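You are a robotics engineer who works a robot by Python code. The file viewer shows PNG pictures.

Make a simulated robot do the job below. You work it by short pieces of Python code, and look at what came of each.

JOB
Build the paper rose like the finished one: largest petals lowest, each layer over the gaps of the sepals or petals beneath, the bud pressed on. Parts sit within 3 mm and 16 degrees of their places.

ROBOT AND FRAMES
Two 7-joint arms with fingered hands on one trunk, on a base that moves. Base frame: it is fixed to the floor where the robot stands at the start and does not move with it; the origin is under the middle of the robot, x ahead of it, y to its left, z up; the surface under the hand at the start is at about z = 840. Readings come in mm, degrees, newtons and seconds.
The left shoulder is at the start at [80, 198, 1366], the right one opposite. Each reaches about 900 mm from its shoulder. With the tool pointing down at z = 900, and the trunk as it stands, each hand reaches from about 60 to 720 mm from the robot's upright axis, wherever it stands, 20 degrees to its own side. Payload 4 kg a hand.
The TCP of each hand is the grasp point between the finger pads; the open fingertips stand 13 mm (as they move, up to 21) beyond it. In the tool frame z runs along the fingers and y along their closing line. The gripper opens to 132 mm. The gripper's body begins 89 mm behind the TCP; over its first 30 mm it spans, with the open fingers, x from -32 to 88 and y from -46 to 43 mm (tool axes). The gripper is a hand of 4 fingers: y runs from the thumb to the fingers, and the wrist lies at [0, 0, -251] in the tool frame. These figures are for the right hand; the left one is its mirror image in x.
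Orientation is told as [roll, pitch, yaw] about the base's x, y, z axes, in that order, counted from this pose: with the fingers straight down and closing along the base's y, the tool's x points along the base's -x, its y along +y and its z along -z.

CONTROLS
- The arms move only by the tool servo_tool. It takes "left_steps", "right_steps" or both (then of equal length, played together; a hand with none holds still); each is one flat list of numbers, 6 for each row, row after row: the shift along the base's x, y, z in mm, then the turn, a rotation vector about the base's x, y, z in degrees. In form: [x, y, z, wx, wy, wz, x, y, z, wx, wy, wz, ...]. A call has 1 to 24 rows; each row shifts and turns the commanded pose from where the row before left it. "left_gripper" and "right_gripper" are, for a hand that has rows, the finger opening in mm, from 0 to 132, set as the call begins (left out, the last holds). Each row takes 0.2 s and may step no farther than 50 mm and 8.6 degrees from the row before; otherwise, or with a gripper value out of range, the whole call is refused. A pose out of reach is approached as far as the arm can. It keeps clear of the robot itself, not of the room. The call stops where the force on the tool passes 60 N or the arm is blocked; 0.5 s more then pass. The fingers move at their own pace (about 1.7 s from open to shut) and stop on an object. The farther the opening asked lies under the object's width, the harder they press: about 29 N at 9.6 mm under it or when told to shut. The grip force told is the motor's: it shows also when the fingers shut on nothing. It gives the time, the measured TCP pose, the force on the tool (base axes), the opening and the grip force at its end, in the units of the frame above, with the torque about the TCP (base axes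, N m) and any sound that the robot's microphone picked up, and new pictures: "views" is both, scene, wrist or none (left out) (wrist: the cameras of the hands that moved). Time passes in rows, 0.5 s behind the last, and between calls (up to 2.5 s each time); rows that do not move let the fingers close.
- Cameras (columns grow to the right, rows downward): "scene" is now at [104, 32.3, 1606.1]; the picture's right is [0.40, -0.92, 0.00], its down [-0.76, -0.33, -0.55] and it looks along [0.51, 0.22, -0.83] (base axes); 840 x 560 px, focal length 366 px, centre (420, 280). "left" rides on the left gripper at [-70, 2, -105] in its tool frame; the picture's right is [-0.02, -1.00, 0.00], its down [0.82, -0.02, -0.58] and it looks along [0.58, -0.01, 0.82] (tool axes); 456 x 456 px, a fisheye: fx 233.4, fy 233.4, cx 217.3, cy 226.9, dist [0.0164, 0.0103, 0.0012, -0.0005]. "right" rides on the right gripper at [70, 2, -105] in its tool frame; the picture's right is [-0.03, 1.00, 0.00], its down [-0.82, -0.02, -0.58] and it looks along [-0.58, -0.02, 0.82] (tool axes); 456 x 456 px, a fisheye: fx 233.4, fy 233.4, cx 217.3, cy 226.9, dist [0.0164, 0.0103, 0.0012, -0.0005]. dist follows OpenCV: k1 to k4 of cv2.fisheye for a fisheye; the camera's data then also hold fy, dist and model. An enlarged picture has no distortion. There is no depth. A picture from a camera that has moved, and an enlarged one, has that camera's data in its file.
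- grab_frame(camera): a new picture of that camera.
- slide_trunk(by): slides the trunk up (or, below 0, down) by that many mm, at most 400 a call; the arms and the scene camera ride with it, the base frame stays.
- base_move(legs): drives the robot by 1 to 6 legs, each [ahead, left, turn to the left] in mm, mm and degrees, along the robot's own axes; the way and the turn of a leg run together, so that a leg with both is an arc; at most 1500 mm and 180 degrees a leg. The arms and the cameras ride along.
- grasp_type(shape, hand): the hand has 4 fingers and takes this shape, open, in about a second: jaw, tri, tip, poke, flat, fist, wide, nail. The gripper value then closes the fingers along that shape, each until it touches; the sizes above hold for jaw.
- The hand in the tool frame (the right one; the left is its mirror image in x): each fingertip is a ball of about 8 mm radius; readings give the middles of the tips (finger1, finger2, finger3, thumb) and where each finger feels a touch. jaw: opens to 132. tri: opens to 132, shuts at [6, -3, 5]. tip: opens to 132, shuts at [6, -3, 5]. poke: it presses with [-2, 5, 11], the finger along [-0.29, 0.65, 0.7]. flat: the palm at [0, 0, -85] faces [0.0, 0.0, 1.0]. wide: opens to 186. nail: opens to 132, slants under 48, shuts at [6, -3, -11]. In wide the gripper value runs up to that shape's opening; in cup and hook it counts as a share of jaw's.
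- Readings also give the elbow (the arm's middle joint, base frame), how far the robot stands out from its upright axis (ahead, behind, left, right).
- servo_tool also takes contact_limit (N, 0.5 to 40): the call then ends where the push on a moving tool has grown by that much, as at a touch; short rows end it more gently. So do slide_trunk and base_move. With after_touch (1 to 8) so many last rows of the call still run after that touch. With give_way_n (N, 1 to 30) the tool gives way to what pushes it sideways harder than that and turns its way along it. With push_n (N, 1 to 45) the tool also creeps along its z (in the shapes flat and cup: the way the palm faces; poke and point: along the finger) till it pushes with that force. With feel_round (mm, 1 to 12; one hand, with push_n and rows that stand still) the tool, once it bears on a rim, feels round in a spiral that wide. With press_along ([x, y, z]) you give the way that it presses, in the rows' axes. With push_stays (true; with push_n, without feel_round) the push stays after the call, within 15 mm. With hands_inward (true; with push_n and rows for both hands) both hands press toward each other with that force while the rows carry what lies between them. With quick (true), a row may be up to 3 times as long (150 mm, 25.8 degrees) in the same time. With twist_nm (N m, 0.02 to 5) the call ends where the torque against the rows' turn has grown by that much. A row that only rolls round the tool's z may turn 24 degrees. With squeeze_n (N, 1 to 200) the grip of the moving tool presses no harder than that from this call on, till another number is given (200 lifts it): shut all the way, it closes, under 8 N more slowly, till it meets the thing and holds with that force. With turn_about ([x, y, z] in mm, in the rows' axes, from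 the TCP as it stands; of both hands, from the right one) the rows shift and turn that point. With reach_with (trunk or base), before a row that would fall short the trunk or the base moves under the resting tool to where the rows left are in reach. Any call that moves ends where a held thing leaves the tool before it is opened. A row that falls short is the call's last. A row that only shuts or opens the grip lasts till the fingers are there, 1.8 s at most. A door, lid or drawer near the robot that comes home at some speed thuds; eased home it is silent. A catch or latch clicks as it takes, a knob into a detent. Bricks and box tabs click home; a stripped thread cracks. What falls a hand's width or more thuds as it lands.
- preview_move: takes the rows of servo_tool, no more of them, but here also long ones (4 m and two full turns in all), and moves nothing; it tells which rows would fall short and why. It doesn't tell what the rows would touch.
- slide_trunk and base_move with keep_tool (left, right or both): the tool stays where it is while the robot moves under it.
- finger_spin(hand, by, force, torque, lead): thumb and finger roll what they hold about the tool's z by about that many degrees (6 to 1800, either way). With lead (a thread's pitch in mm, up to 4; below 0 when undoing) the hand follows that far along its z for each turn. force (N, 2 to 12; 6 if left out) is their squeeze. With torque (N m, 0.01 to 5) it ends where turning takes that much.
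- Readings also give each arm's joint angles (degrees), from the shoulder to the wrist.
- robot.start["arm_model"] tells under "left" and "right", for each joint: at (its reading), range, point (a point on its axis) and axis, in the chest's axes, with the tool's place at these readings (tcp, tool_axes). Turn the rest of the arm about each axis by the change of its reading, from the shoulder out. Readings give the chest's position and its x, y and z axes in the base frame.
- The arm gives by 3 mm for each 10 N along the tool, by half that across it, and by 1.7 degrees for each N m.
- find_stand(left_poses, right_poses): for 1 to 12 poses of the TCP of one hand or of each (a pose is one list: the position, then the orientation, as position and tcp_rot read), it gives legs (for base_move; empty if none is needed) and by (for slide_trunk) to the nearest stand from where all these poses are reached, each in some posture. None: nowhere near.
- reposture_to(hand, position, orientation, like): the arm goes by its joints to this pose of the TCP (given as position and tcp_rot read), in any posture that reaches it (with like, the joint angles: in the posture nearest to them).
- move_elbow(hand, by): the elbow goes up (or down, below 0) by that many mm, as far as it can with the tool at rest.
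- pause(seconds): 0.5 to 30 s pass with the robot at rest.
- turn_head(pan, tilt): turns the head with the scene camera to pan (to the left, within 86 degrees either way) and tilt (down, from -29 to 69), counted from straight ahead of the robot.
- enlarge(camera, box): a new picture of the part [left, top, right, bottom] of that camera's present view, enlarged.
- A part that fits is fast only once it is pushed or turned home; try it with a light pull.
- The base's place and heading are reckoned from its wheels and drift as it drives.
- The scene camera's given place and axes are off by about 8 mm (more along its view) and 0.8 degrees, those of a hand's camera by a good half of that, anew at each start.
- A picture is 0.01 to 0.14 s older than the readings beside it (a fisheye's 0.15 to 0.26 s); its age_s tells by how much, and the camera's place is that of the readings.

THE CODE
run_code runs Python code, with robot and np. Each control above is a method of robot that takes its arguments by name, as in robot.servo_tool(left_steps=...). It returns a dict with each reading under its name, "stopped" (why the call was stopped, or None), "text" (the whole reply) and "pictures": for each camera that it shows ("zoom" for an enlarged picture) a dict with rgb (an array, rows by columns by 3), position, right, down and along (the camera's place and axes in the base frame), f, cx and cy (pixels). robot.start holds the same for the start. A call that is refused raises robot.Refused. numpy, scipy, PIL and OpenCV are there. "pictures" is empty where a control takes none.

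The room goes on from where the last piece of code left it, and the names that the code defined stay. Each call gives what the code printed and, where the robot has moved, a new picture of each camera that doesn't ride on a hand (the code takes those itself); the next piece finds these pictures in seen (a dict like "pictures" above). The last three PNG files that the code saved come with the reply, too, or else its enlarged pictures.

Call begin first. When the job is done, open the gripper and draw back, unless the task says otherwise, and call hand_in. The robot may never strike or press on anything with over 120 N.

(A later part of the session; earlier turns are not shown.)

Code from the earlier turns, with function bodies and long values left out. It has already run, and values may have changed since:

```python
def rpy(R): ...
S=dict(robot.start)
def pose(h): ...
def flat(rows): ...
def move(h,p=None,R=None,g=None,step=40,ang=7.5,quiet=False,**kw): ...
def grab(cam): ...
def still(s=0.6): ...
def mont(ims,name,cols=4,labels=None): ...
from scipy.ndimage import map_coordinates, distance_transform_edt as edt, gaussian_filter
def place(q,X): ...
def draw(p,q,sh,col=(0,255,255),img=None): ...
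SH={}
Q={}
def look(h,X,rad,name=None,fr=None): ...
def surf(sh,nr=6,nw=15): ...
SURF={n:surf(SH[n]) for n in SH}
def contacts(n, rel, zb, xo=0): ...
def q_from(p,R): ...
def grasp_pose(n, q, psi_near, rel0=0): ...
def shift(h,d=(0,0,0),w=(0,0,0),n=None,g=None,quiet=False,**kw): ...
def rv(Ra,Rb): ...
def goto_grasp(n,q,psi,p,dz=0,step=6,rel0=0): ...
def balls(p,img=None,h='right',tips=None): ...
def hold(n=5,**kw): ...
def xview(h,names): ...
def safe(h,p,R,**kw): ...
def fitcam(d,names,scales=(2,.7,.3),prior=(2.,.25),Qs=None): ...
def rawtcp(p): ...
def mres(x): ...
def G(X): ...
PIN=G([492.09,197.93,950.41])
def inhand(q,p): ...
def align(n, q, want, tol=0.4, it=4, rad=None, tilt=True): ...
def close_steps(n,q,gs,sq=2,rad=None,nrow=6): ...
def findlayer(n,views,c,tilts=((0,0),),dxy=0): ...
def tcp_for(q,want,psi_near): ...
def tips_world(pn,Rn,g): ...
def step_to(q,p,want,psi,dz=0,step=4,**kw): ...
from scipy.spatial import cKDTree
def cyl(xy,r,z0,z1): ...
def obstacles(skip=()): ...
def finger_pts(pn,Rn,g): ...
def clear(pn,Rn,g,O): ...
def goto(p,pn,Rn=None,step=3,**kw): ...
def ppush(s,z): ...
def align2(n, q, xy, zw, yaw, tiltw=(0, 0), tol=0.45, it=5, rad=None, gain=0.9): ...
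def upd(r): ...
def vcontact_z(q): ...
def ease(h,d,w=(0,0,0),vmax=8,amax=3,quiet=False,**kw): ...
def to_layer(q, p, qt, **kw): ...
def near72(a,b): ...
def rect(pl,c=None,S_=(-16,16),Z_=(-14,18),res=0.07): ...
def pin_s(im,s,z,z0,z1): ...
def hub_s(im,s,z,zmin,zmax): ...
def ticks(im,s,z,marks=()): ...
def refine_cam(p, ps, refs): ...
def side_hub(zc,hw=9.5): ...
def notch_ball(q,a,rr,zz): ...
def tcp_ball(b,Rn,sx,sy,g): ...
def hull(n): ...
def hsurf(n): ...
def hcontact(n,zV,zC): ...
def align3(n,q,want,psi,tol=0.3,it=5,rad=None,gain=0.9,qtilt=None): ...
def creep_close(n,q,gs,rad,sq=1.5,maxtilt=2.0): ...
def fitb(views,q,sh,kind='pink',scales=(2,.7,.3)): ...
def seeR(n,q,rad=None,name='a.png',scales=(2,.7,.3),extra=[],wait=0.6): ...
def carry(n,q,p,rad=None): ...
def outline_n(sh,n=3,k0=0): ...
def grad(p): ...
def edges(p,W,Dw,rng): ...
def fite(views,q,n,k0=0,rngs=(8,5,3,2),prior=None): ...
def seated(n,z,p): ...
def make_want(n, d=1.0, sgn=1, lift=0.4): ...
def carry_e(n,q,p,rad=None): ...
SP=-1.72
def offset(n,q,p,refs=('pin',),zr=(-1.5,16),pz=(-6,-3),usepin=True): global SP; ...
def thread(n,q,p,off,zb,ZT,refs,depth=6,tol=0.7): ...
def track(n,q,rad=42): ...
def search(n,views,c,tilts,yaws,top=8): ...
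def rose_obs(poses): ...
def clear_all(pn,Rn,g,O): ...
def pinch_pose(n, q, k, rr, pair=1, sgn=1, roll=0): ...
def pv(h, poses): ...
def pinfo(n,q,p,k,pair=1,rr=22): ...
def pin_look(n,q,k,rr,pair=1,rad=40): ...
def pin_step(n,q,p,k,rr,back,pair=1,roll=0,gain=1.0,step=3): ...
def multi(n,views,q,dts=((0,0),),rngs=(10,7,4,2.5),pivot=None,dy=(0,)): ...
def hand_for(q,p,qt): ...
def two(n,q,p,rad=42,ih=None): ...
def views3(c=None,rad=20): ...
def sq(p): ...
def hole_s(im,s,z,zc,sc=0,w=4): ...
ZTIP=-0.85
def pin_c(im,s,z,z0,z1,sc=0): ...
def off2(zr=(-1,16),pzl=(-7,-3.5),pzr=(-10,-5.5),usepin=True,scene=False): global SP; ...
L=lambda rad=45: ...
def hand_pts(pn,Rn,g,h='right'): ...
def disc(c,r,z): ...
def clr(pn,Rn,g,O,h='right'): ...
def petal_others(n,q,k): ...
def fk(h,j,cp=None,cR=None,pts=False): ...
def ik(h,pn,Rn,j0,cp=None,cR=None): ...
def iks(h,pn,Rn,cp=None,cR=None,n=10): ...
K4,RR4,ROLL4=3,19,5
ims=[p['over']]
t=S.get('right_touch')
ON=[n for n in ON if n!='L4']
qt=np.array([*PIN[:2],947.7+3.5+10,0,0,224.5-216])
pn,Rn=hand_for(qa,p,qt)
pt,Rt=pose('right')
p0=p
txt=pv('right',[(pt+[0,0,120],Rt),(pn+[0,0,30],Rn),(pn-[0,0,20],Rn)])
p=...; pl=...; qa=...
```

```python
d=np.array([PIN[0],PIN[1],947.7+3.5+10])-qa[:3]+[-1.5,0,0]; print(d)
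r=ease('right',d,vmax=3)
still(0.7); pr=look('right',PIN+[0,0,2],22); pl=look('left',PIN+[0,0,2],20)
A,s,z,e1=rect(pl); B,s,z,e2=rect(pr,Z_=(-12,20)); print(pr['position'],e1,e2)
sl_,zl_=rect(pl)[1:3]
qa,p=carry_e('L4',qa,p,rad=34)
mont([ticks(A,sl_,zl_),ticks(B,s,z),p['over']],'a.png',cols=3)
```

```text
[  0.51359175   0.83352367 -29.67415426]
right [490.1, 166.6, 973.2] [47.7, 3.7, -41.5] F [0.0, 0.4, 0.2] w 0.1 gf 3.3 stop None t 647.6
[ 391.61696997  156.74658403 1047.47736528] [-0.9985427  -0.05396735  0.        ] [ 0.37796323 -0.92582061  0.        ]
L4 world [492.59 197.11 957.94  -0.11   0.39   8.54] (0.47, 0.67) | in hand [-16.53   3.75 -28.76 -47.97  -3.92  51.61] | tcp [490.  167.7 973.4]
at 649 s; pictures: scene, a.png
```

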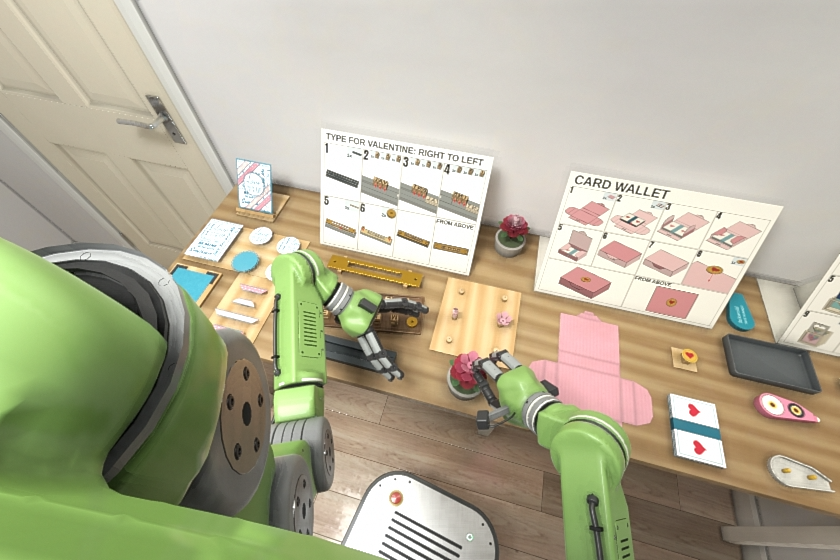

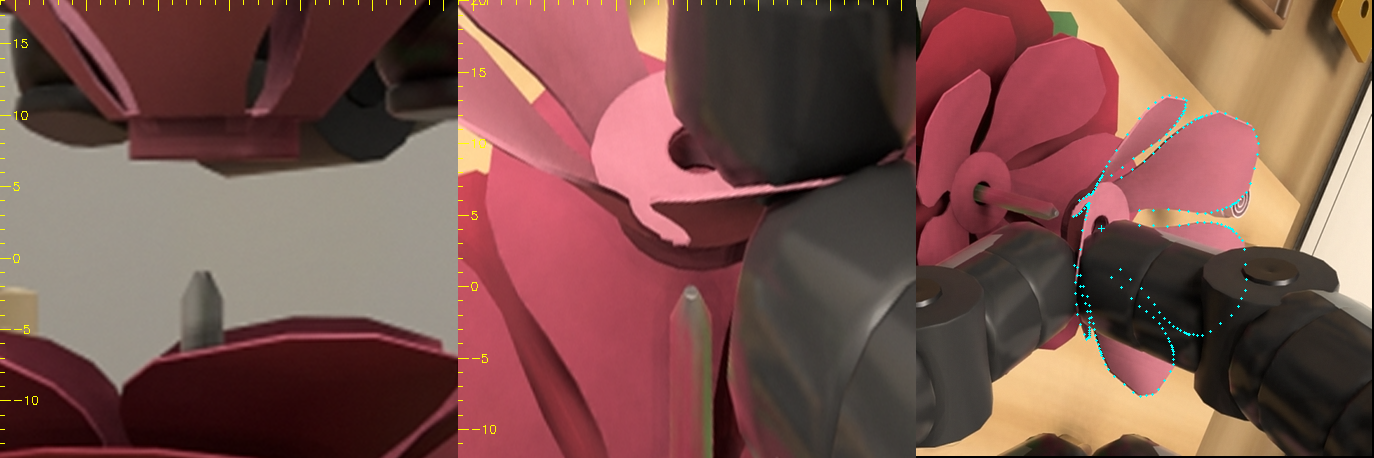

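```python
def pin_e(im,s,z,z0,z1,sc=0,w=1.6):
    rows=im[(z>z0)&(z<z1)].astype(float).mean(0); g=np.linalg.norm(np.gradient(gaussian_filter(rows,(1,0)),axis=0),axis=1)
    k=int(round(2.9/(s[1]-s[0]))); v=np.minimum(g[:-k],6)*np.minimum(g[k:],6)+1e-3*(g[:-k]+g[k:]); v[abs(s[:-k]+1.45-sc)>w]=0; i=v.argmax(); return (s[i]+s[i+k])/2
def hole_left(im,s,z,zc,sc):
    I=gaussian_filter(im[...,0].astype(float),1); best=None
    for r in np.where(abs(z-zc)<3)[0]:
        row=I[r]; m=(s>sc-5.5)&(s<sc-4.5); hi=row[m].mean()
        if hi<170: continue
        idx=np.where((s>sc-4.5)&(s<sc+1)&(row<0.7*hi))[0]
        if len(idx) and row[idx[0]+8:idx[0]+16].mean()<0.55*hi and (best is None or s[idx[0]]<best[0]): best=(s[idx[0]],z[r])
    return best or (np.nan,np.nan)
def off3(zr=(-1,16),pzl=(-5.3,-3.3),pzr=(-11,-7),usepin=True,rh=2.1):
    global SP
    still(0.7); pr=look('right',PIN+[0,0,0],22); pl=look('left',PIN+[0,0,2],20)
    A,s,z,e1=rect(pl); B,s,z,e2=rect(pr)
    if usepin: SP=pin_s(A,s,z,*pzl)
    try: sh,w,zb=hub_s(A,s,z,*zr)
    except Exception: sh=w=zb=np.nan
    sp2=pin_e(B,s,z,*pzr,sc=0.3); hl,hz=hole_left(B,s,z,(zb if zb==zb else 0)-ZTIP+2.5,sp2); hs=hl+rh
    off=np.linalg.solve([e1[:2],e2[:2]],[sh-SP,hs-sp2])
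    print(f'L pin {SP:.2f} hub {sh:.2f} w {w:.1f} gap {zb-ZTIP:.2f} | R pin {sp2:.2f} hole {hs:.2f},{hz:.2f} | lat {sh-SP:.2f} {hs-sp2:.2f} off {off.round(2)} F {S["right_mean force"]} tcp {S["right_position"]}')
    mk=lambda L:[(x,c) for x,c in L if x==x]
    return off,zb-ZTIP,[ticks(A,s,z,mk([(SP,(0,255,0)),(sh,(0,255,255))])),ticks(B,s,z,mk([(sp2,(0,255,0)),(hs,(0,255,255))]))]
off,gap,ims=off3()
shift('right',[0.5,0.4,-3.2],n=3,quiet=True)
off,gap,im2=off3()
mont(ims+im2,'a.png',cols=2)
```

```text
L pin -1.93 hub -0.58 w 13.5 gap 7.72 | R pin 0.21 hole 0.80,9.95 | lat 1.35 0.59 off [-1.29 -1.17] F [-0.27, -0.05, -0.17] tcp [490.1, 166.7, 973.3]
L pin -1.93 hub -1.20 w 13.2 gap 4.99 | R pin 0.42 hole -0.39,8.34 | lat 0.73 -0.81 off [-0.76  0.56] F [-0.16, -0.11, 0.27] tcp [490.3, 169.4, 971.1]
at 651 s; pictures: scene, a.png
```

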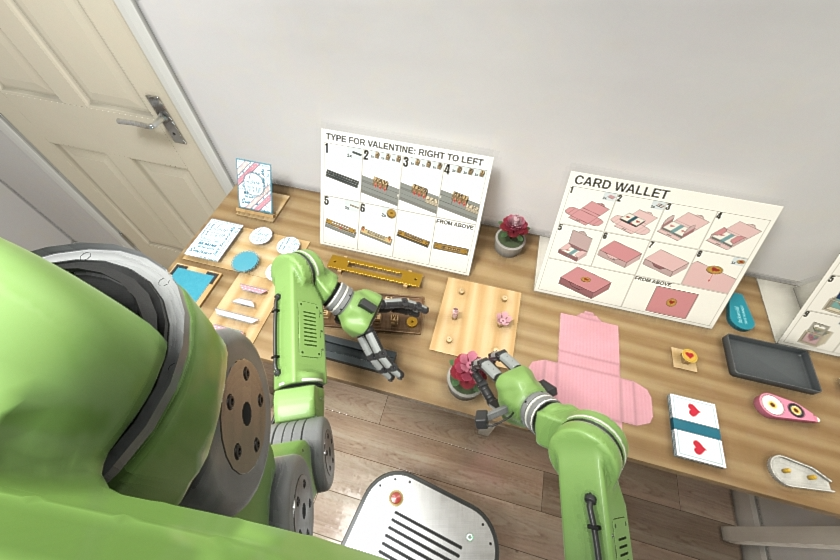

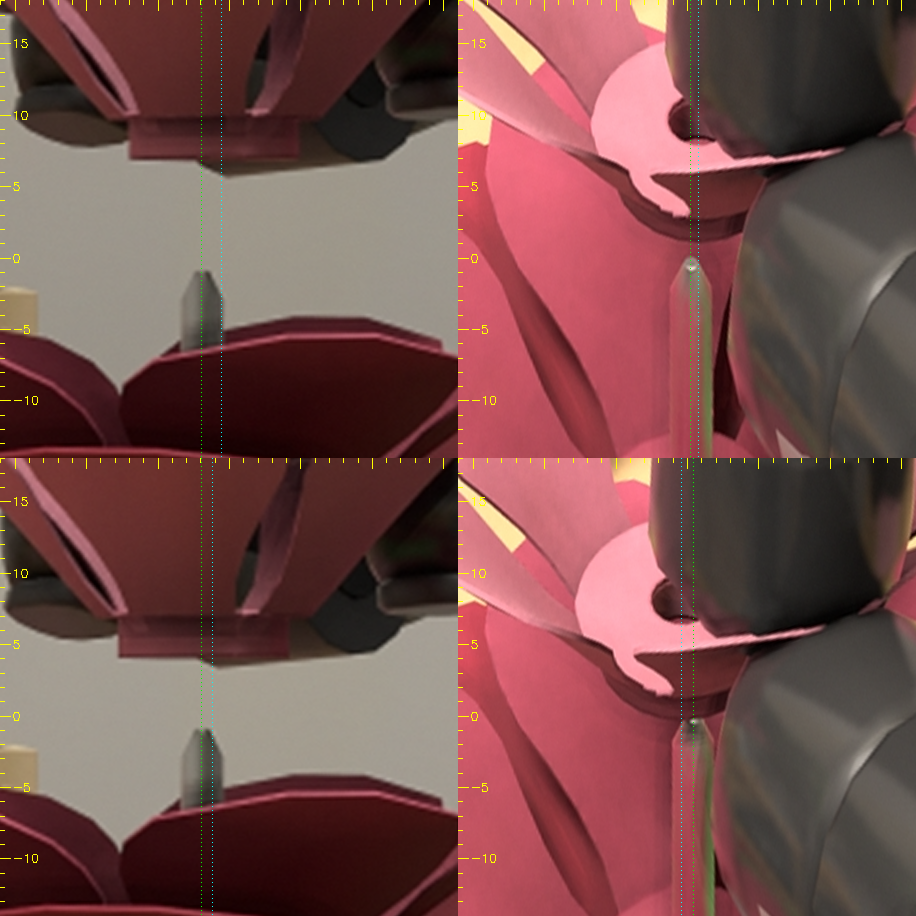

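```python
def hub_s(im,s,z,zmin,zmax):
    I=gaussian_filter(im.astype(float),(1,1,0)); m=((I[...,0]-I[...,1])/(I.sum(2)+1)>0.15)&(abs(s)<10.5)[None]&((z>zmin)&(z<zmax))[:,None]
    w=m.sum(1)*(s[1]-s[0]); rows=np.where(w>9)[0]; rb=rows.max(); sel=range(rb-int(1.6/.07),rb-int(.6/.07))
    L=np.median([s[m[r]].min() for r in sel]); R_=np.median([s[m[r]].max() for r in sel]); return L+5.85,R_-L,z[rb]
shift('right',[0.1,-0.35,-2.2],n=3,quiet=True)
off,gap,ims=off3()
if np.isfinite(off).all() and gap>2:
    shift('right',[-off[0]*.45,-off[1]*.45,-(gap-1.2)],n=3,quiet=True)
    off,gap,im2=off3(usepin=False); ims+=im2
mont(ims,'a.png',cols=2)
```

```text
L pin -1.86 hub -2.59 w 11.9 gap 2.96 | R pin -0.07 hole 0.17,7.43 | lat -0.73 0.24 off [0.73 0.03] F [0.05, 0.29, -0.14] tcp [491.2, 168.5, 969.8]
L pin -1.86 hub -2.10 w 11.9 gap 1.00 | R pin 0.56 hole 0.66,4.70 | lat -0.24 0.10 off [ 0.24 -0.02] F [0.02, 0.06, -0.08] tcp [491.0, 167.6, 968.0]
at 654 s; pictures: scene, a.png
```

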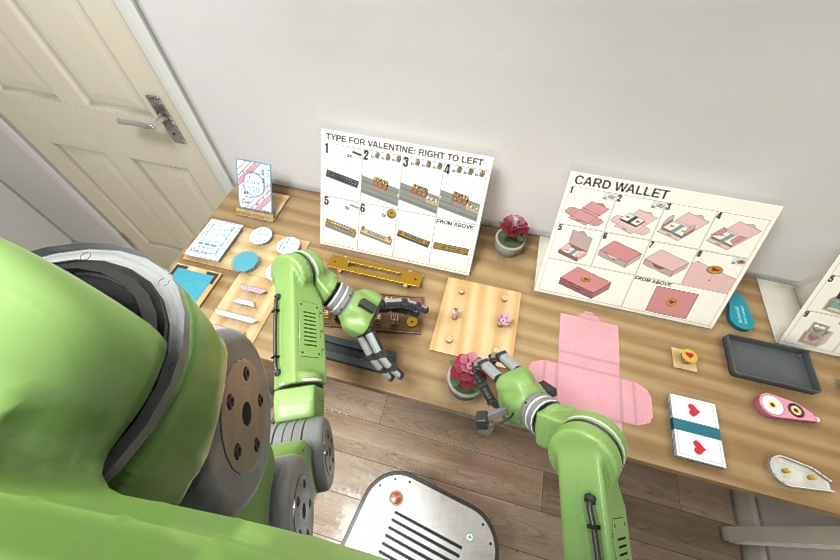

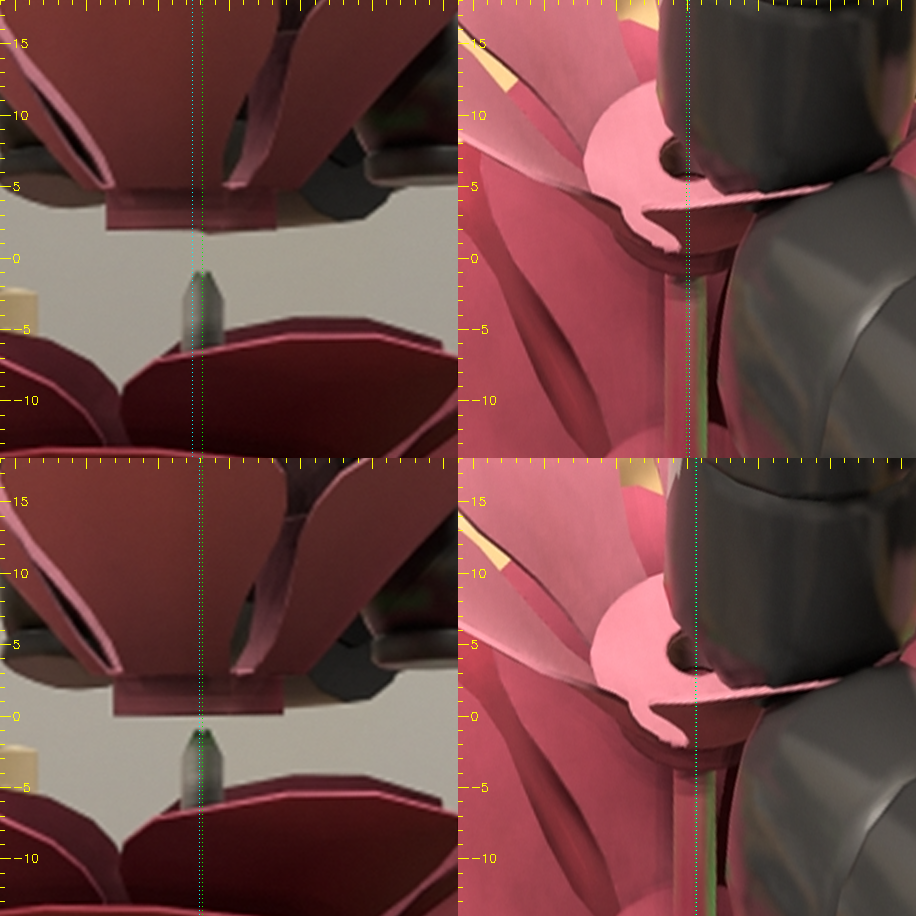

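```python
shift('right',[0,0,-2.3],n=3,quiet=True)
off,gap,ims=off3(zr=(-4,10),usepin=False)
if gap<-0.3:
    shift('right',[0,0,-2.3],n=3,quiet=True)
    off,gap,im2=off3(zr=(-4.5,10),usepin=False); ims+=im2
mont(ims,'a.png',cols=2)
```

```text
L pin -1.86 hub -1.54 w 11.7 gap -2.08 | R pin 0.42 hole 0.45,0.36 | lat 0.32 0.03 off [-0.31 -0.16] F [0.1, -0.06, -0.19] tcp [490.4, 168.2, 962.8]
L pin -1.86 hub -1.96 w 11.8 gap -3.62 | R pin 0.28 hole 0.17,-0.27 | lat -0.10 -0.11 off [0.09 0.15] F [-0.23, 0.26, 0.52] tcp [491.0, 168.2, 963.3]
at 657 s; pictures: scene, a.png
```

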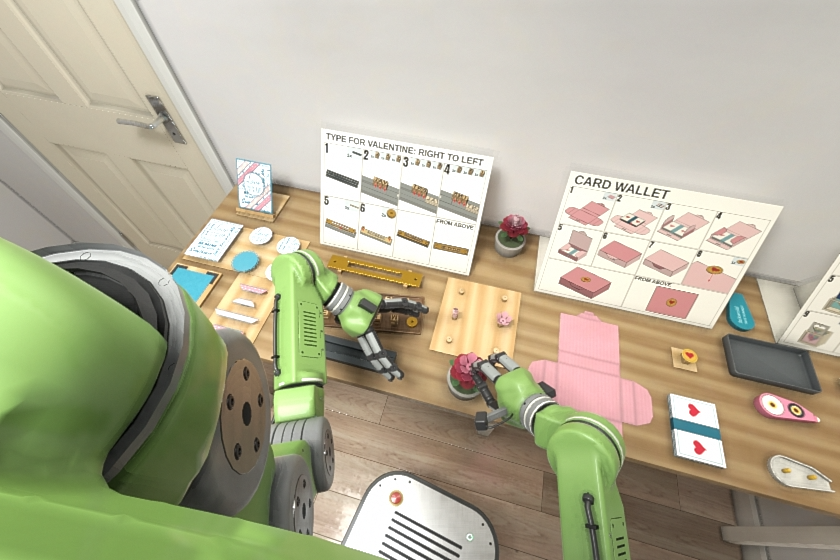

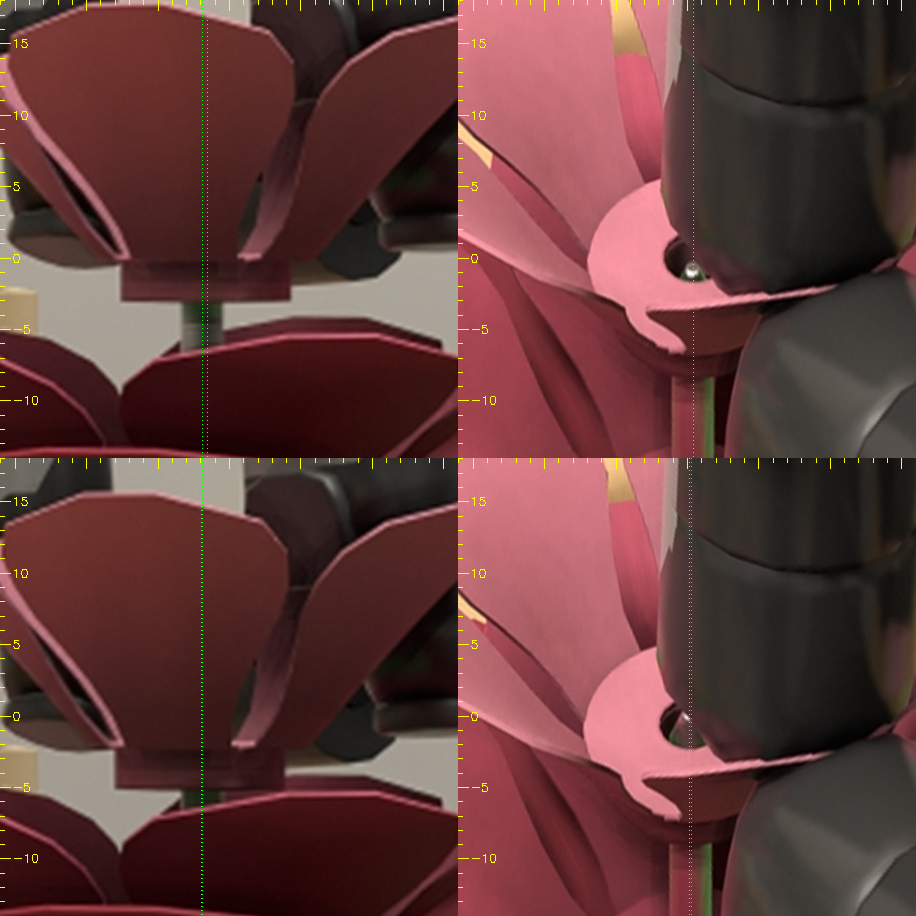

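```python
L=lambda rad=38: np.ascontiguousarray(look('left',PIN+[0,0,-5],rad)['rgb'][::-1,::-1])
ims=[]
for dz in (2.2,2.0):
    shift('right',[0,0,-dz],n=3,quiet=True); still(0.6); print(S['right_mean force'],S['right_position'],S.get('right_touch')); ims.append(L())
pr=look('right',PIN+[0,0,-5],40); q3_,st=fite([pr],Q['L3'],'L3',k0=1,rngs=(5,3,2)); print(q3_.round(1),st); ims.append(draw(pr,Q['L3'],SH['L3']))
mont(ims,'a.png',cols=3)
```

```text
[0.1, 0.07, -0.03] [489.9, 167.0, 960.7] [[17.7, 0.1, 4.9], None, None, [18.1, -0.9, 5.3]]
[-0.03, 0.15, -0.22] [489.6, 168.2, 956.4] [[17.5, -0.2, 4.7], None, None, [18.0, -0.7, 5.4]]
[492.8 198.5 927.7   0.2   0.1  37.8] (0.5, 0.63)
at 660 s; pictures: scene, a.png
```

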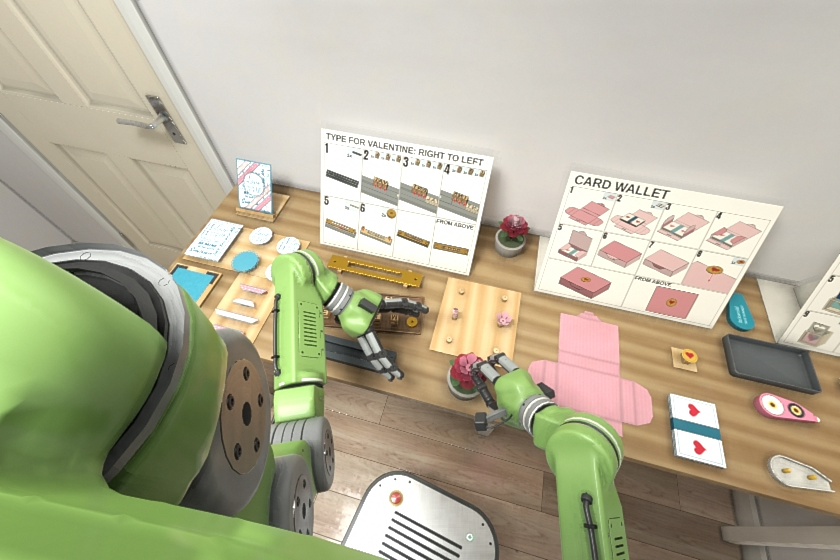

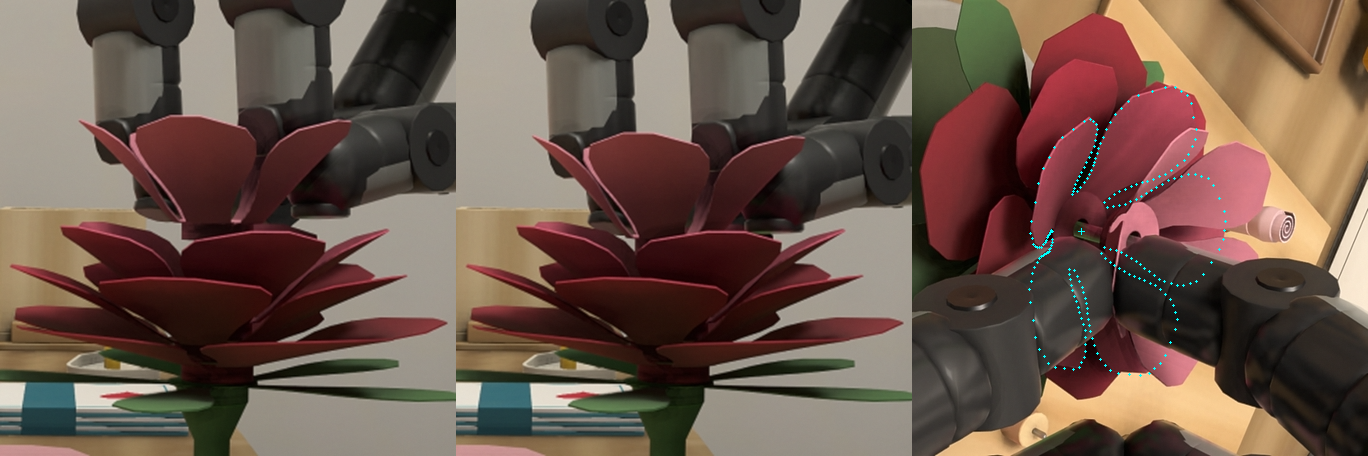

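```python
u=np.array([np.cos(np.radians(225)),np.sin(np.radians(225)),0.3])
r=upd(robot.servo_tool(right_steps=flat([[0,0,0.4,0,0,0]]*3+[[0]*6]*2),right_gripper=5.5)); print(r['right_grip_width'],r.get('right_touch'),r['stopped'])
ims=[L()]
r=shift('right',u*9,n=4); still(0.5); ims.append(L())
r=shift('right',u*14+[0,0,3],n=5); still(0.5); ims.append(L())
pr=look('right',PIN+[0,0,-10],42); qq,st=seated('L4',931.6,pr); print(qq.round(2),st); ims.append(draw(pr,qq,SH['L4']))
mont(ims,'a.png',cols=2)
```

```text
4.9 None None
right [483.4, 160.9, 961.5] [47.6, 3.6, -41.6] F [1.2, 0.2, 0.1] w 4.9 gf 0.1 stop None t 663.5
right [473.8, 153.0, 968.4] [47.6, 3.6, -41.6] F [0.0, 0.3, -0.4] w 4.9 gf 0.0 stop None t 665.5
[493.66 197.83 931.98  -0.11   0.1    9.46] (0.31, 0.81)
at 666 s; pictures: scene, a.png
```

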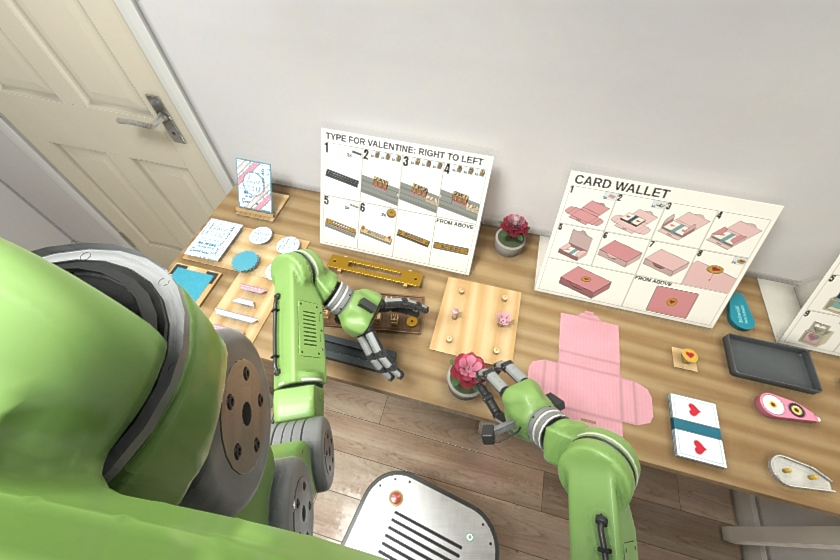

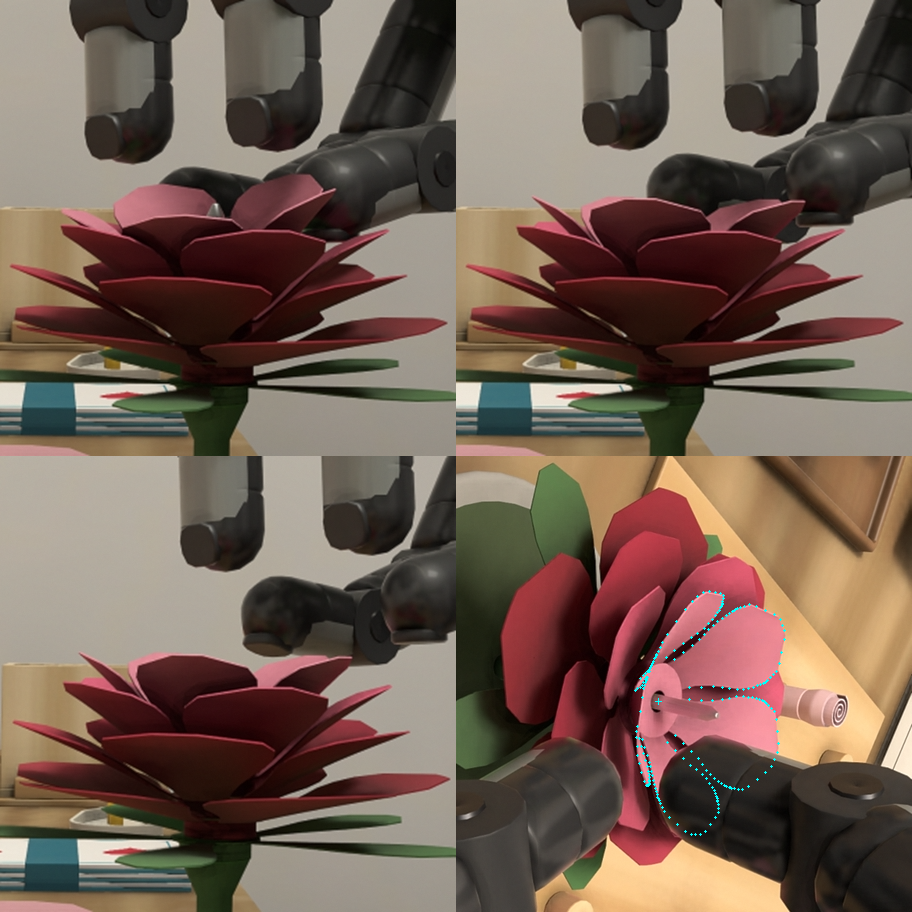

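```python
Q['L4']=np.array([*PIN[:2],931.8,0,0,9.5])
OB=obstacles(skip=('L5',)); OB['pot']=cKDTree(cyl(PIN[:2],42,840,886)); OB['rose']=cKDTree(np.vstack([disc(PIN,50,917),disc(PIN,39,927),disc(PIN,34,936),disc(PIN,29,943),disc(PIN,24,948)]))
ORo={n:cKDTree(place(Q[n],SURF[n][::2])) for n in ('L1','L2','L3','L4')}
print(Q['L5'])
jn=np.array(S['right_joint angles'])
for k in (3,4):
  O=dict(OB); O['self']=petal_others('L5',Q['L5'],k)
  for roll in (-15,-8,0,8):
    pp,Rp,sl=pinch_pose('L5',Q['L5'],k,14.8,1,1,roll); d=clr(pp,Rp,10,O); j,e,m=ik('right',pp,Rp,np.array([-14,11,26,45,81,-103,-58.]))
    print(k,roll,round(sl),pp.round(0),rpy(Rp).round(0),{a:b for a,b in d.items() if b<20},j.round(0),round(e,1),round(m))
for roll in (-8,0,8):
  for phi in (189.4,261.4):
    out=[]
    for zh in (950,948,946):
        qt=np.array([*PIN[:2],zh,0,0,phi-72*4]); pn,Rn,_=pinch_pose('L5',qt,4,14.8,1,1,roll); d=clr(pn,Rn,0,ORo); out.append((zh,d['L3'],d['L4']))
    j,e,m=ik('right',pn,Rn,jn); print(roll,phi,rpy(Rn).round(0),out,j.round(0),round(e,1),round(m),'cam',(pn+Rn@[70,2,-105]).round(0))
```

```text
[667.86114826 167.23515134 859.38886913  -2.87756817  -4.14701912   3.05154357]
3 -15 51 [660. 143. 878.] [ 42. -16. -61.] {'pegL3': 17.3, 'pegL5': 9.4, 'rose': 0.1, 'self': 6.2, 'board': 7.3} [-27. -10.  16.  89.   3. -62.  13.] 0.0 42
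3 -8 51 [662. 142. 877.] [ 41. -11. -56.] {'pegL5': 9.4, 'rose': 9.4, 'self': 6.2, 'board': 7.4} [-22.  -9.  16.  89.  17. -64.   2.] 0.0 42
3 0 51 [664. 143. 875.] [ 40.  -5. -51.] {'pegL5': 9.4, 'self': 6.2, 'board': 7.5} [-16.  -8.  18.  86.  32. -68.  -9.] 0.0 44
3 8 51 [666. 143. 873.] [ 40.   1. -46.] {'pegL5': 9.4, 'self': 6.2, 'board': 6.6} [-11.  -6.  20.  81.  45. -74. -16.] 0.0 46
4 -15 51 [689. 155. 880.] [ 36. -15.  12.] {'pegL5': 11.0, 'self': 6.2, 'board': 9.8} [ -5.  14.  26.  48.  67. -96. -77.] 0.0 46
4 -8 51 [690. 156. 878.] [35. -9. 17.] {'pegL5': 11.0, 'self': 6.2, 'board': 9.9} [  -6.   24.   18.   44.   68. -103.  -74.] 0.0 42
4 0 51 [690. 158. 876.] [34. -3. 21.] {'pegL5': 11.0, 'self': 6.2, 'board': 9.7} [  -7.   38.    6.   36.   68. -107.  -75.] 0.0 32
4 8 51 [690. 159. 874.] [34.  4. 26.] {'pegL2': 19.0, 'pegL5': 11.0, 'self': 6.2, 'board': 7.4} [  -8.   61.  -12.   19.   62. -100.  -83.] 6.9 14
-8 189.4 [ 39.  -6. -86.] [(950, 4.1, 0.9), (948, 2.3, -0.4), (946, 0.5, -0.9)] [ -61.  -27.   30.  109.    2. -112.   84.] 0.0 38 cam [ 406.  251. 1037.]
-8 261.4 [ 39.  -6. -14.] [(950, 4.1, 0.9), (948, 2.3, -0.4), (946, 0.6, -0.9)] [ -16.  -26.   28.  109.   63. -104.  -25.] 0.0 38 cam [ 415.  132. 1037.]
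0 189.4 [ 39.   0. -81.] [(950, 4.1, 0.7), (948, 2.3, 0.0), (946, 0.5, -0.8)] [ -56.  -31.   27.  115.    4. -101.   74.] 0.0 32 cam [ 403.  236. 1044.]
0 261.4 [39.  0. -9.] [(950, 4.1, 0.8), (948, 2.3, 0.0), (946, 0.6, -0.8)] [ -13.  -24.   37.   98.   73. -114.  -23.] 0.0 42 cam [ 429.  125. 1044.]
8 189.4 [ 39.   6. -76.] [(950, 4.1, 0.9), (948, 2.3, -0.4), (946, 0.6, -1.0)] [-49. -34.  25. 119.   9. -89.  62.] 0.0 28 cam [ 402.  220. 1049.]
8 261.4 [39.  6. -4.] [(950, 4.1, 1.0), (948, 2.3, -0.4), (946, 0.5, -0.9)] [ -11.  -28.   55.   78.   80. -119.  -25.] 0.0 38 cam [ 444.  119. 1049.]
at 666 s; pictures: none, as the robot has not moved
```

```python
K5,RR5,ROLL5=3,14.8,4
pp,Rp,sl=pinch_pose('L5',Q['L5'],K5,RR5,1,1,ROLL5); pre=pp-18*Rp[:,2]
O=dict(OB); O['self']=petal_others('L5',Q['L5'],K5)
print([min(clr(pre+[0,0,dz],Rp,12,O).values()) for dz in (0,10,30,60,100)])
pt,Rt=pose('right')
txt=pv('right',[(pt+[0,0,40],Rt),(pre+[0,0,115],Rp),(pre,Rp),(pp,Rp)]); print(txt[:200])
if 'every row is in reach' in txt:
    move('right',pt+[0,0,40],Rt,g=11,step=15); move('right',pre+[0,0,115],Rp,step=25); move('right',pre+[0,0,22],Rp,step=15); print(S['right_joint angles'])
    still(0.6)
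    pr=look('right',Q['L5'][:3]+[0,0,6],26); pl=look('left',Q['L5'][:3]+[0,0,6],32)
    qa,st=fite([pr],Q['L5'],'L5',k0=1,rngs=(14,9,5,3,2)); print(qa.round(2),st)
    mont([draw(pr,qa,SH['L5']),pr['rgb'],draw(pl,Q['L5'],SH['L5'])[::-1,::-1]],'a.png',cols=3)
```

```text
[15.7, 22.4, 33.1, 57.3, 94.4]
every row is in reach
right fingertips at the last pose, as now bent (base frame): [[662.0, 164.0, 876.0], [686.0, 137.0, 878.0], [673.0, 125.0, 864.0], [650.0, 153.0, 864.0]]
right [473.5, 153.6, 1011.3] [47.6, 3.6, -41.6] F [0.2, -0.3, -0.4] w 10.0 gf 0.0 stop None t 667.1
right [657.0, 133.1, 1000.6] [39.9, -1.8, -48.5] F [-0.3, 0.5, 0.2] w 10.1 gf 0.0 stop None t 669.2
right [655.8, 134.5, 907.9] [39.9, -1.9, -48.3] F [-0.3, -0.1, 0.8] w 10.1 gf 0.1 stop None t 671.0
[-12.5, -19.9, 40.7, 78.6, 39.8, -75.2, -11.4]
[667.59 167.86 859.93  -2.79  -4.53   2.95] (0.43, 0.82)
at 672 s; pictures: scene, a.png
```

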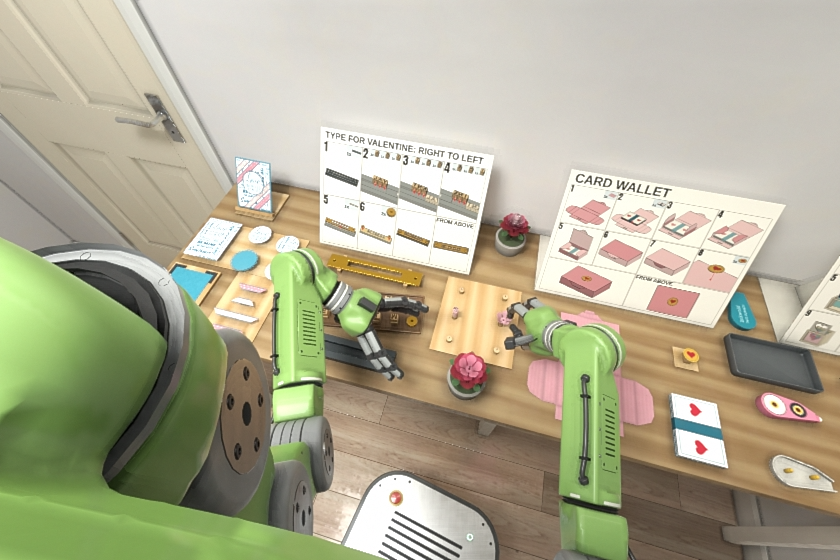

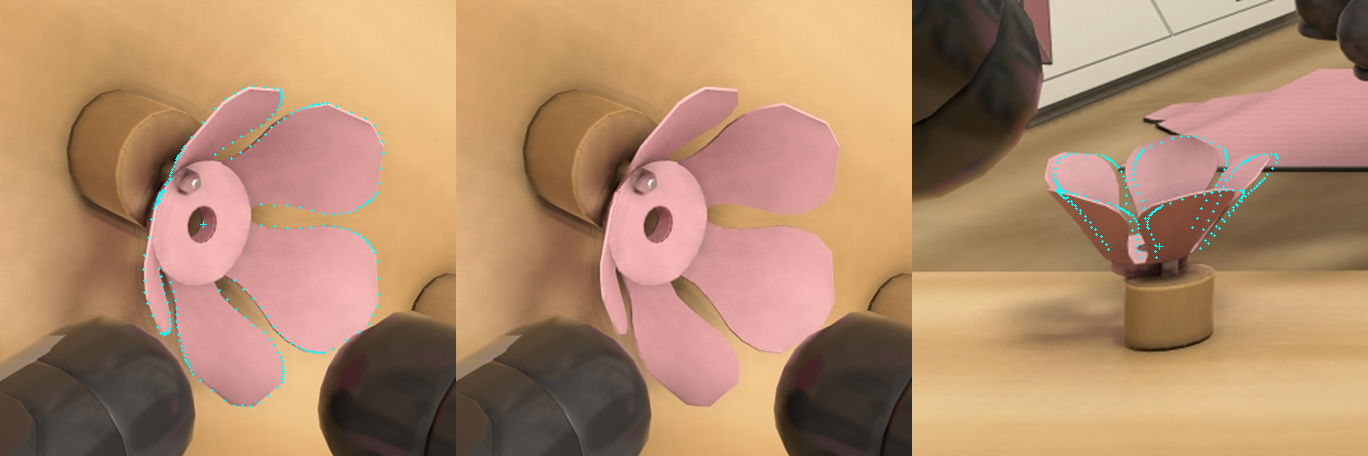

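```python
p=pr
pin_step('L5',qa,p,K5,RR5,16,1,ROLL5,step=4); qa,p=pin_look('L5',qa,K5,RR5,rad=28); ims=[p['over']]
pin_step('L5',qa,p,K5,RR5,9,1,ROLL5,gain=0.7); qa,p=pin_look('L5',qa,K5,RR5,rad=28); ims.append(p['over'])
pin_step('L5',qa,p,K5,RR5,4,1,ROLL5,gain=0.45); qa,p=pin_look('L5',qa,K5,RR5,rad=28); ims.append(p['over'])
mont(ims,'a.png',cols=3)
```

```text
step [  1.27   2.03 -21.47]
[667.98 167.17 858.38  -2.37  -4.87   3.49] (0.6, 0.69) F [-0.22, 0.01, -0.16] None 10.1 0.0
pinch mid: along 16.0 side -1.1 normal 1.30 | y-axis vs normal: along -0.9 side 0.3 | balls normal [ 14.9 -12.3]
step [ 4.48  1.96 -5.79]
[665.41 167.89 860.95   1.94  -4.46   3.21] (0.95, 0.5) F [-0.07, -0.03, 0.34] None 10.1 0.1
pinch mid: along 5.9 side 0.7 normal 3.83 | y-axis vs normal: along -3.4 side -2.2 | balls normal [17.4 -9.7]
step [ 0.39  0.8  -2.85]
[666.98 167.16 860.08  -1.66  -3.31   2.6 ] (0.5, 0.72) F [-0.17, 0.34, -0.39] None 10.1 0.1
pinch mid: along 5.1 side -0.2 normal -0.98 | y-axis vs normal: along -0.1 side -1.3 | balls normal [ 12.6 -14.6]
at 677 s; pictures: scene, a.png
```

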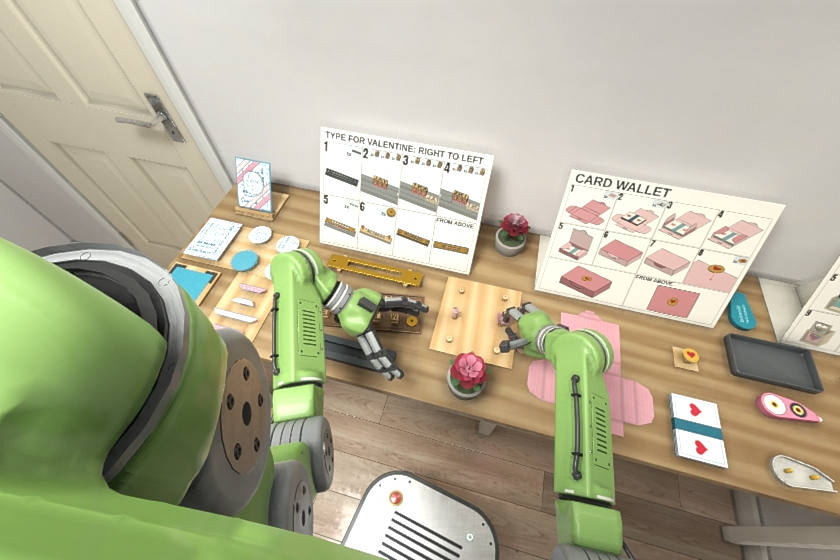

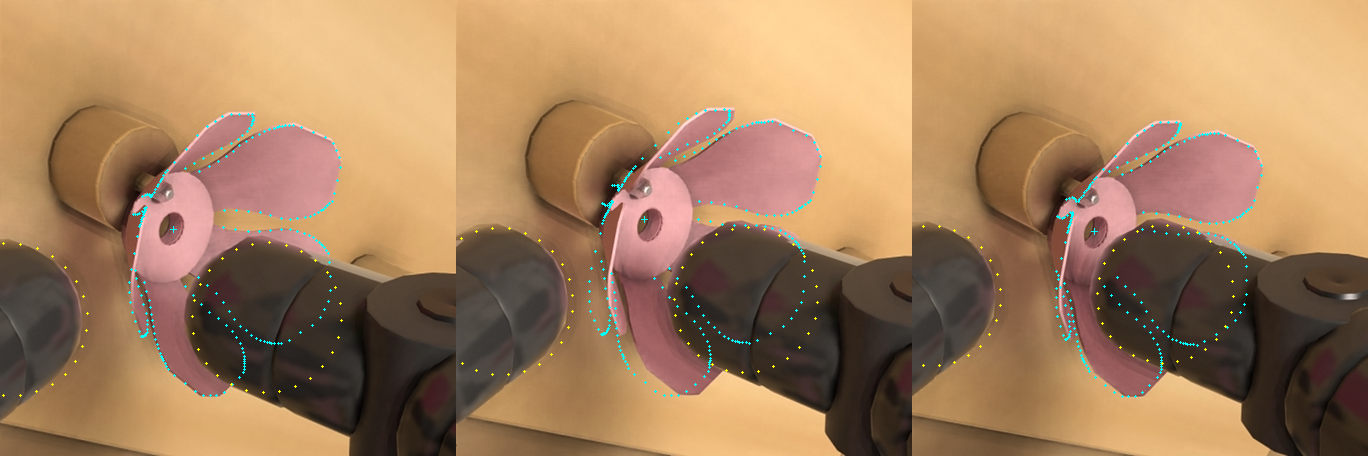

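```python
def pin_look(n,q,k,rr,pair=1,rad=40,prior=None):
    still(0.6); c=place(q,np.array([[0,0,8.]]))[0]
    p=look('right',c,rad); best=None
    for dd in ([0,0,0],[0,0,1.],[0,0,-1.]):
        q2,st=fite([p],q+np.r_[dd,0,0,0],n,k0=1,rngs=(7,5,3,2),prior=prior)
        if best is None or st[1]>best[1][1]: best=(q2,st)
    q2,st=best; print(q2.round(2),st,'F',S['right_mean force'],S.get('right_touch'),S['right_grip_width'],S['right_grip_force']); pinfo(n,q2,p,k,pair,rr)
    p['over']=balls(p,draw(p,q2,SH[n])); return q2,p
PR=[3,3,3,30,30,30]
qa,p=pin_look('L5',Q['L5'],K5,RR5,rad=28,prior=PR)
pin_step('L5',qa,p,K5,RR5,0.6,1,ROLL5,gain=0.4); qa,p=pin_look('L5',Q['L5'],K5,RR5,rad=28,prior=PR); ims=[p['over']]
pl=look('left',Q['L5'][:3]+[0,0,8],32); ims.append(balls(pl,draw(pl,Q['L5'],SH['L5']))[::-1,::-1])
mont(ims,'a.png',cols=2)
```

```text
[668.04 167.16 859.74  -2.84  -4.47   3.16] (0.65, 0.7) F [-0.42, -0.39, -0.18] None 10.1 0.1
pinch mid: along 5.9 side -0.6 normal -1.28 | y-axis vs normal: along -0.3 side 0.2 | balls normal [ 12.3 -14.9]
step [ 3.56  2.58 -3.91]
[668.45 167.48 860.64  -2.85  -4.41   3.13] (0.64, 0.64) F [0.03, -0.2, 0.3] None 10.1 0.0
pinch mid: along -0.6 side -0.3 normal 0.51 | y-axis vs normal: along -0.2 side 0.2 | balls normal [ 14.1 -13.1]
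at 679 s; pictures: scene, a.png
```

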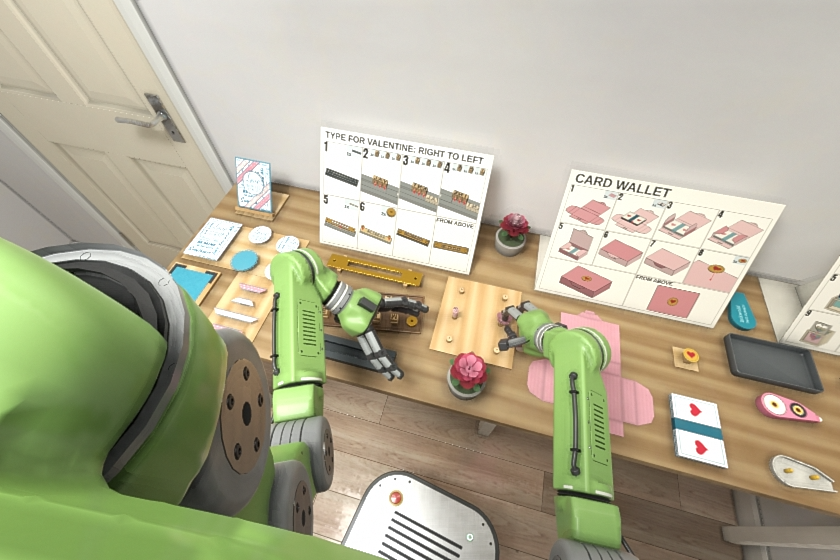

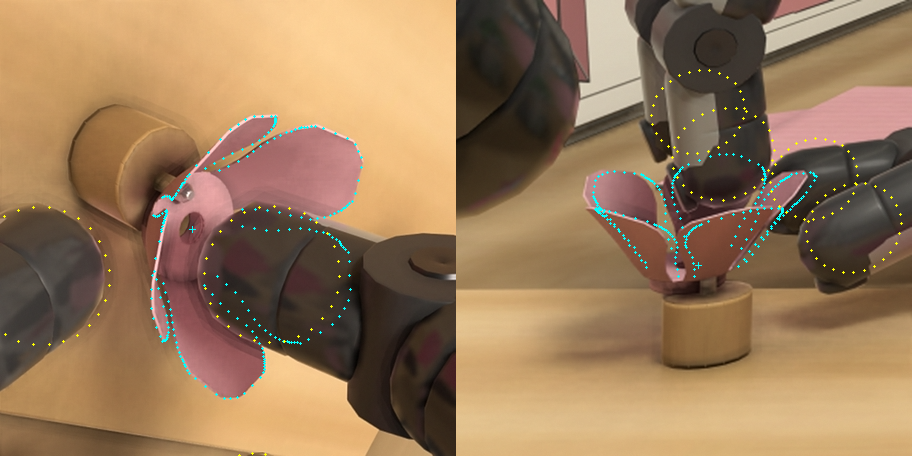

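```python
pt,Rt=p['tcpm']
shift('right',-0.9*Rt[:,2]-0.3*Rt[:,1],n=2,quiet=True); qa,p=pin_look('L5',Q['L5'],K5,RR5,rad=28,prior=PR)
r=hold(6,right_gripper=6.0,squeeze_n=3); qa,p=pin_look('L5',qa,K5,RR5,rad=28,prior=PR); ims=[p['over']]
r=hold(10,right_gripper=0.0,squeeze_n=3); qa,p=pin_look('L5',qa,K5,RR5,rad=28,prior=[1,1,1,1,1,1]); ims.append(p['over']); print(S['right_fingertips'])
LL=lambda X,rad=32: np.ascontiguousarray(look('left',X,rad)['rgb'][::-1,::-1])
ims.append(LL(Q['L5'][:3]+[0,0,8]))
t=S.get('right_touch')
if t and t[0] is not None and t[3] is not None:
    r=shift('right',[0,0,3],n=4); still(0.6); print(S['right_mean force'],S.get('right_touch')); ims.append(LL(Q['L5'][:3]+[0,0,8]))
mont(ims,'a.png',cols=2)
```

```text
[668.76 167.24 859.57  -2.87  -4.4    3.09] (0.65, 0.67) F [-0.11, -0.2, 0.06] None 10.1 0.1
pinch mid: along 0.7 side 0.6 normal 1.16 | y-axis vs normal: along -0.2 side 0.1 | balls normal [ 14.8 -12.4]
[668.79 167.23 859.58  -2.79  -4.43   3.12] (0.69, 0.72) F [-0.01, -0.23, -0.37] None 5.0 0.0
pinch mid: along 1.1 side 0.5 normal 0.12 | y-axis vs normal: along -0.3 side 0.1 | balls normal [ 9.9 -9.6]
[668.95 166.93 859.09  -0.75  -0.11   3.34] (0.62, 0.64) F [0.05, -1.58, -0.05] [[18.8, 1.7, 5.0], None, None, [18.4, -0.1, 6.5]] 0.2 2.9
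pinch mid: along 1.1 side -0.7 normal -0.11 | y-axis vs normal: along 1.7 side -2.4 | balls normal [ 6.  -6.2]
[[18.7, 6.3, 4.8], [-18.1, 6.2, 5.3], [-18.0, -6.2, 5.6], [18.4, -6.0, 6.5]]
right [665.4, 142.2, 876.9] [39.7, -1.9, -48.5] F [-1.0, -3.0, -1.7] w 0.2 gf 3.1 stop None t 686.3
[-0.79, -2.44, -1.72] [[19.9, 0.7, 5.5], None, None, [17.4, -1.8, 6.8]]
at 687 s; pictures: scene, a.png
```

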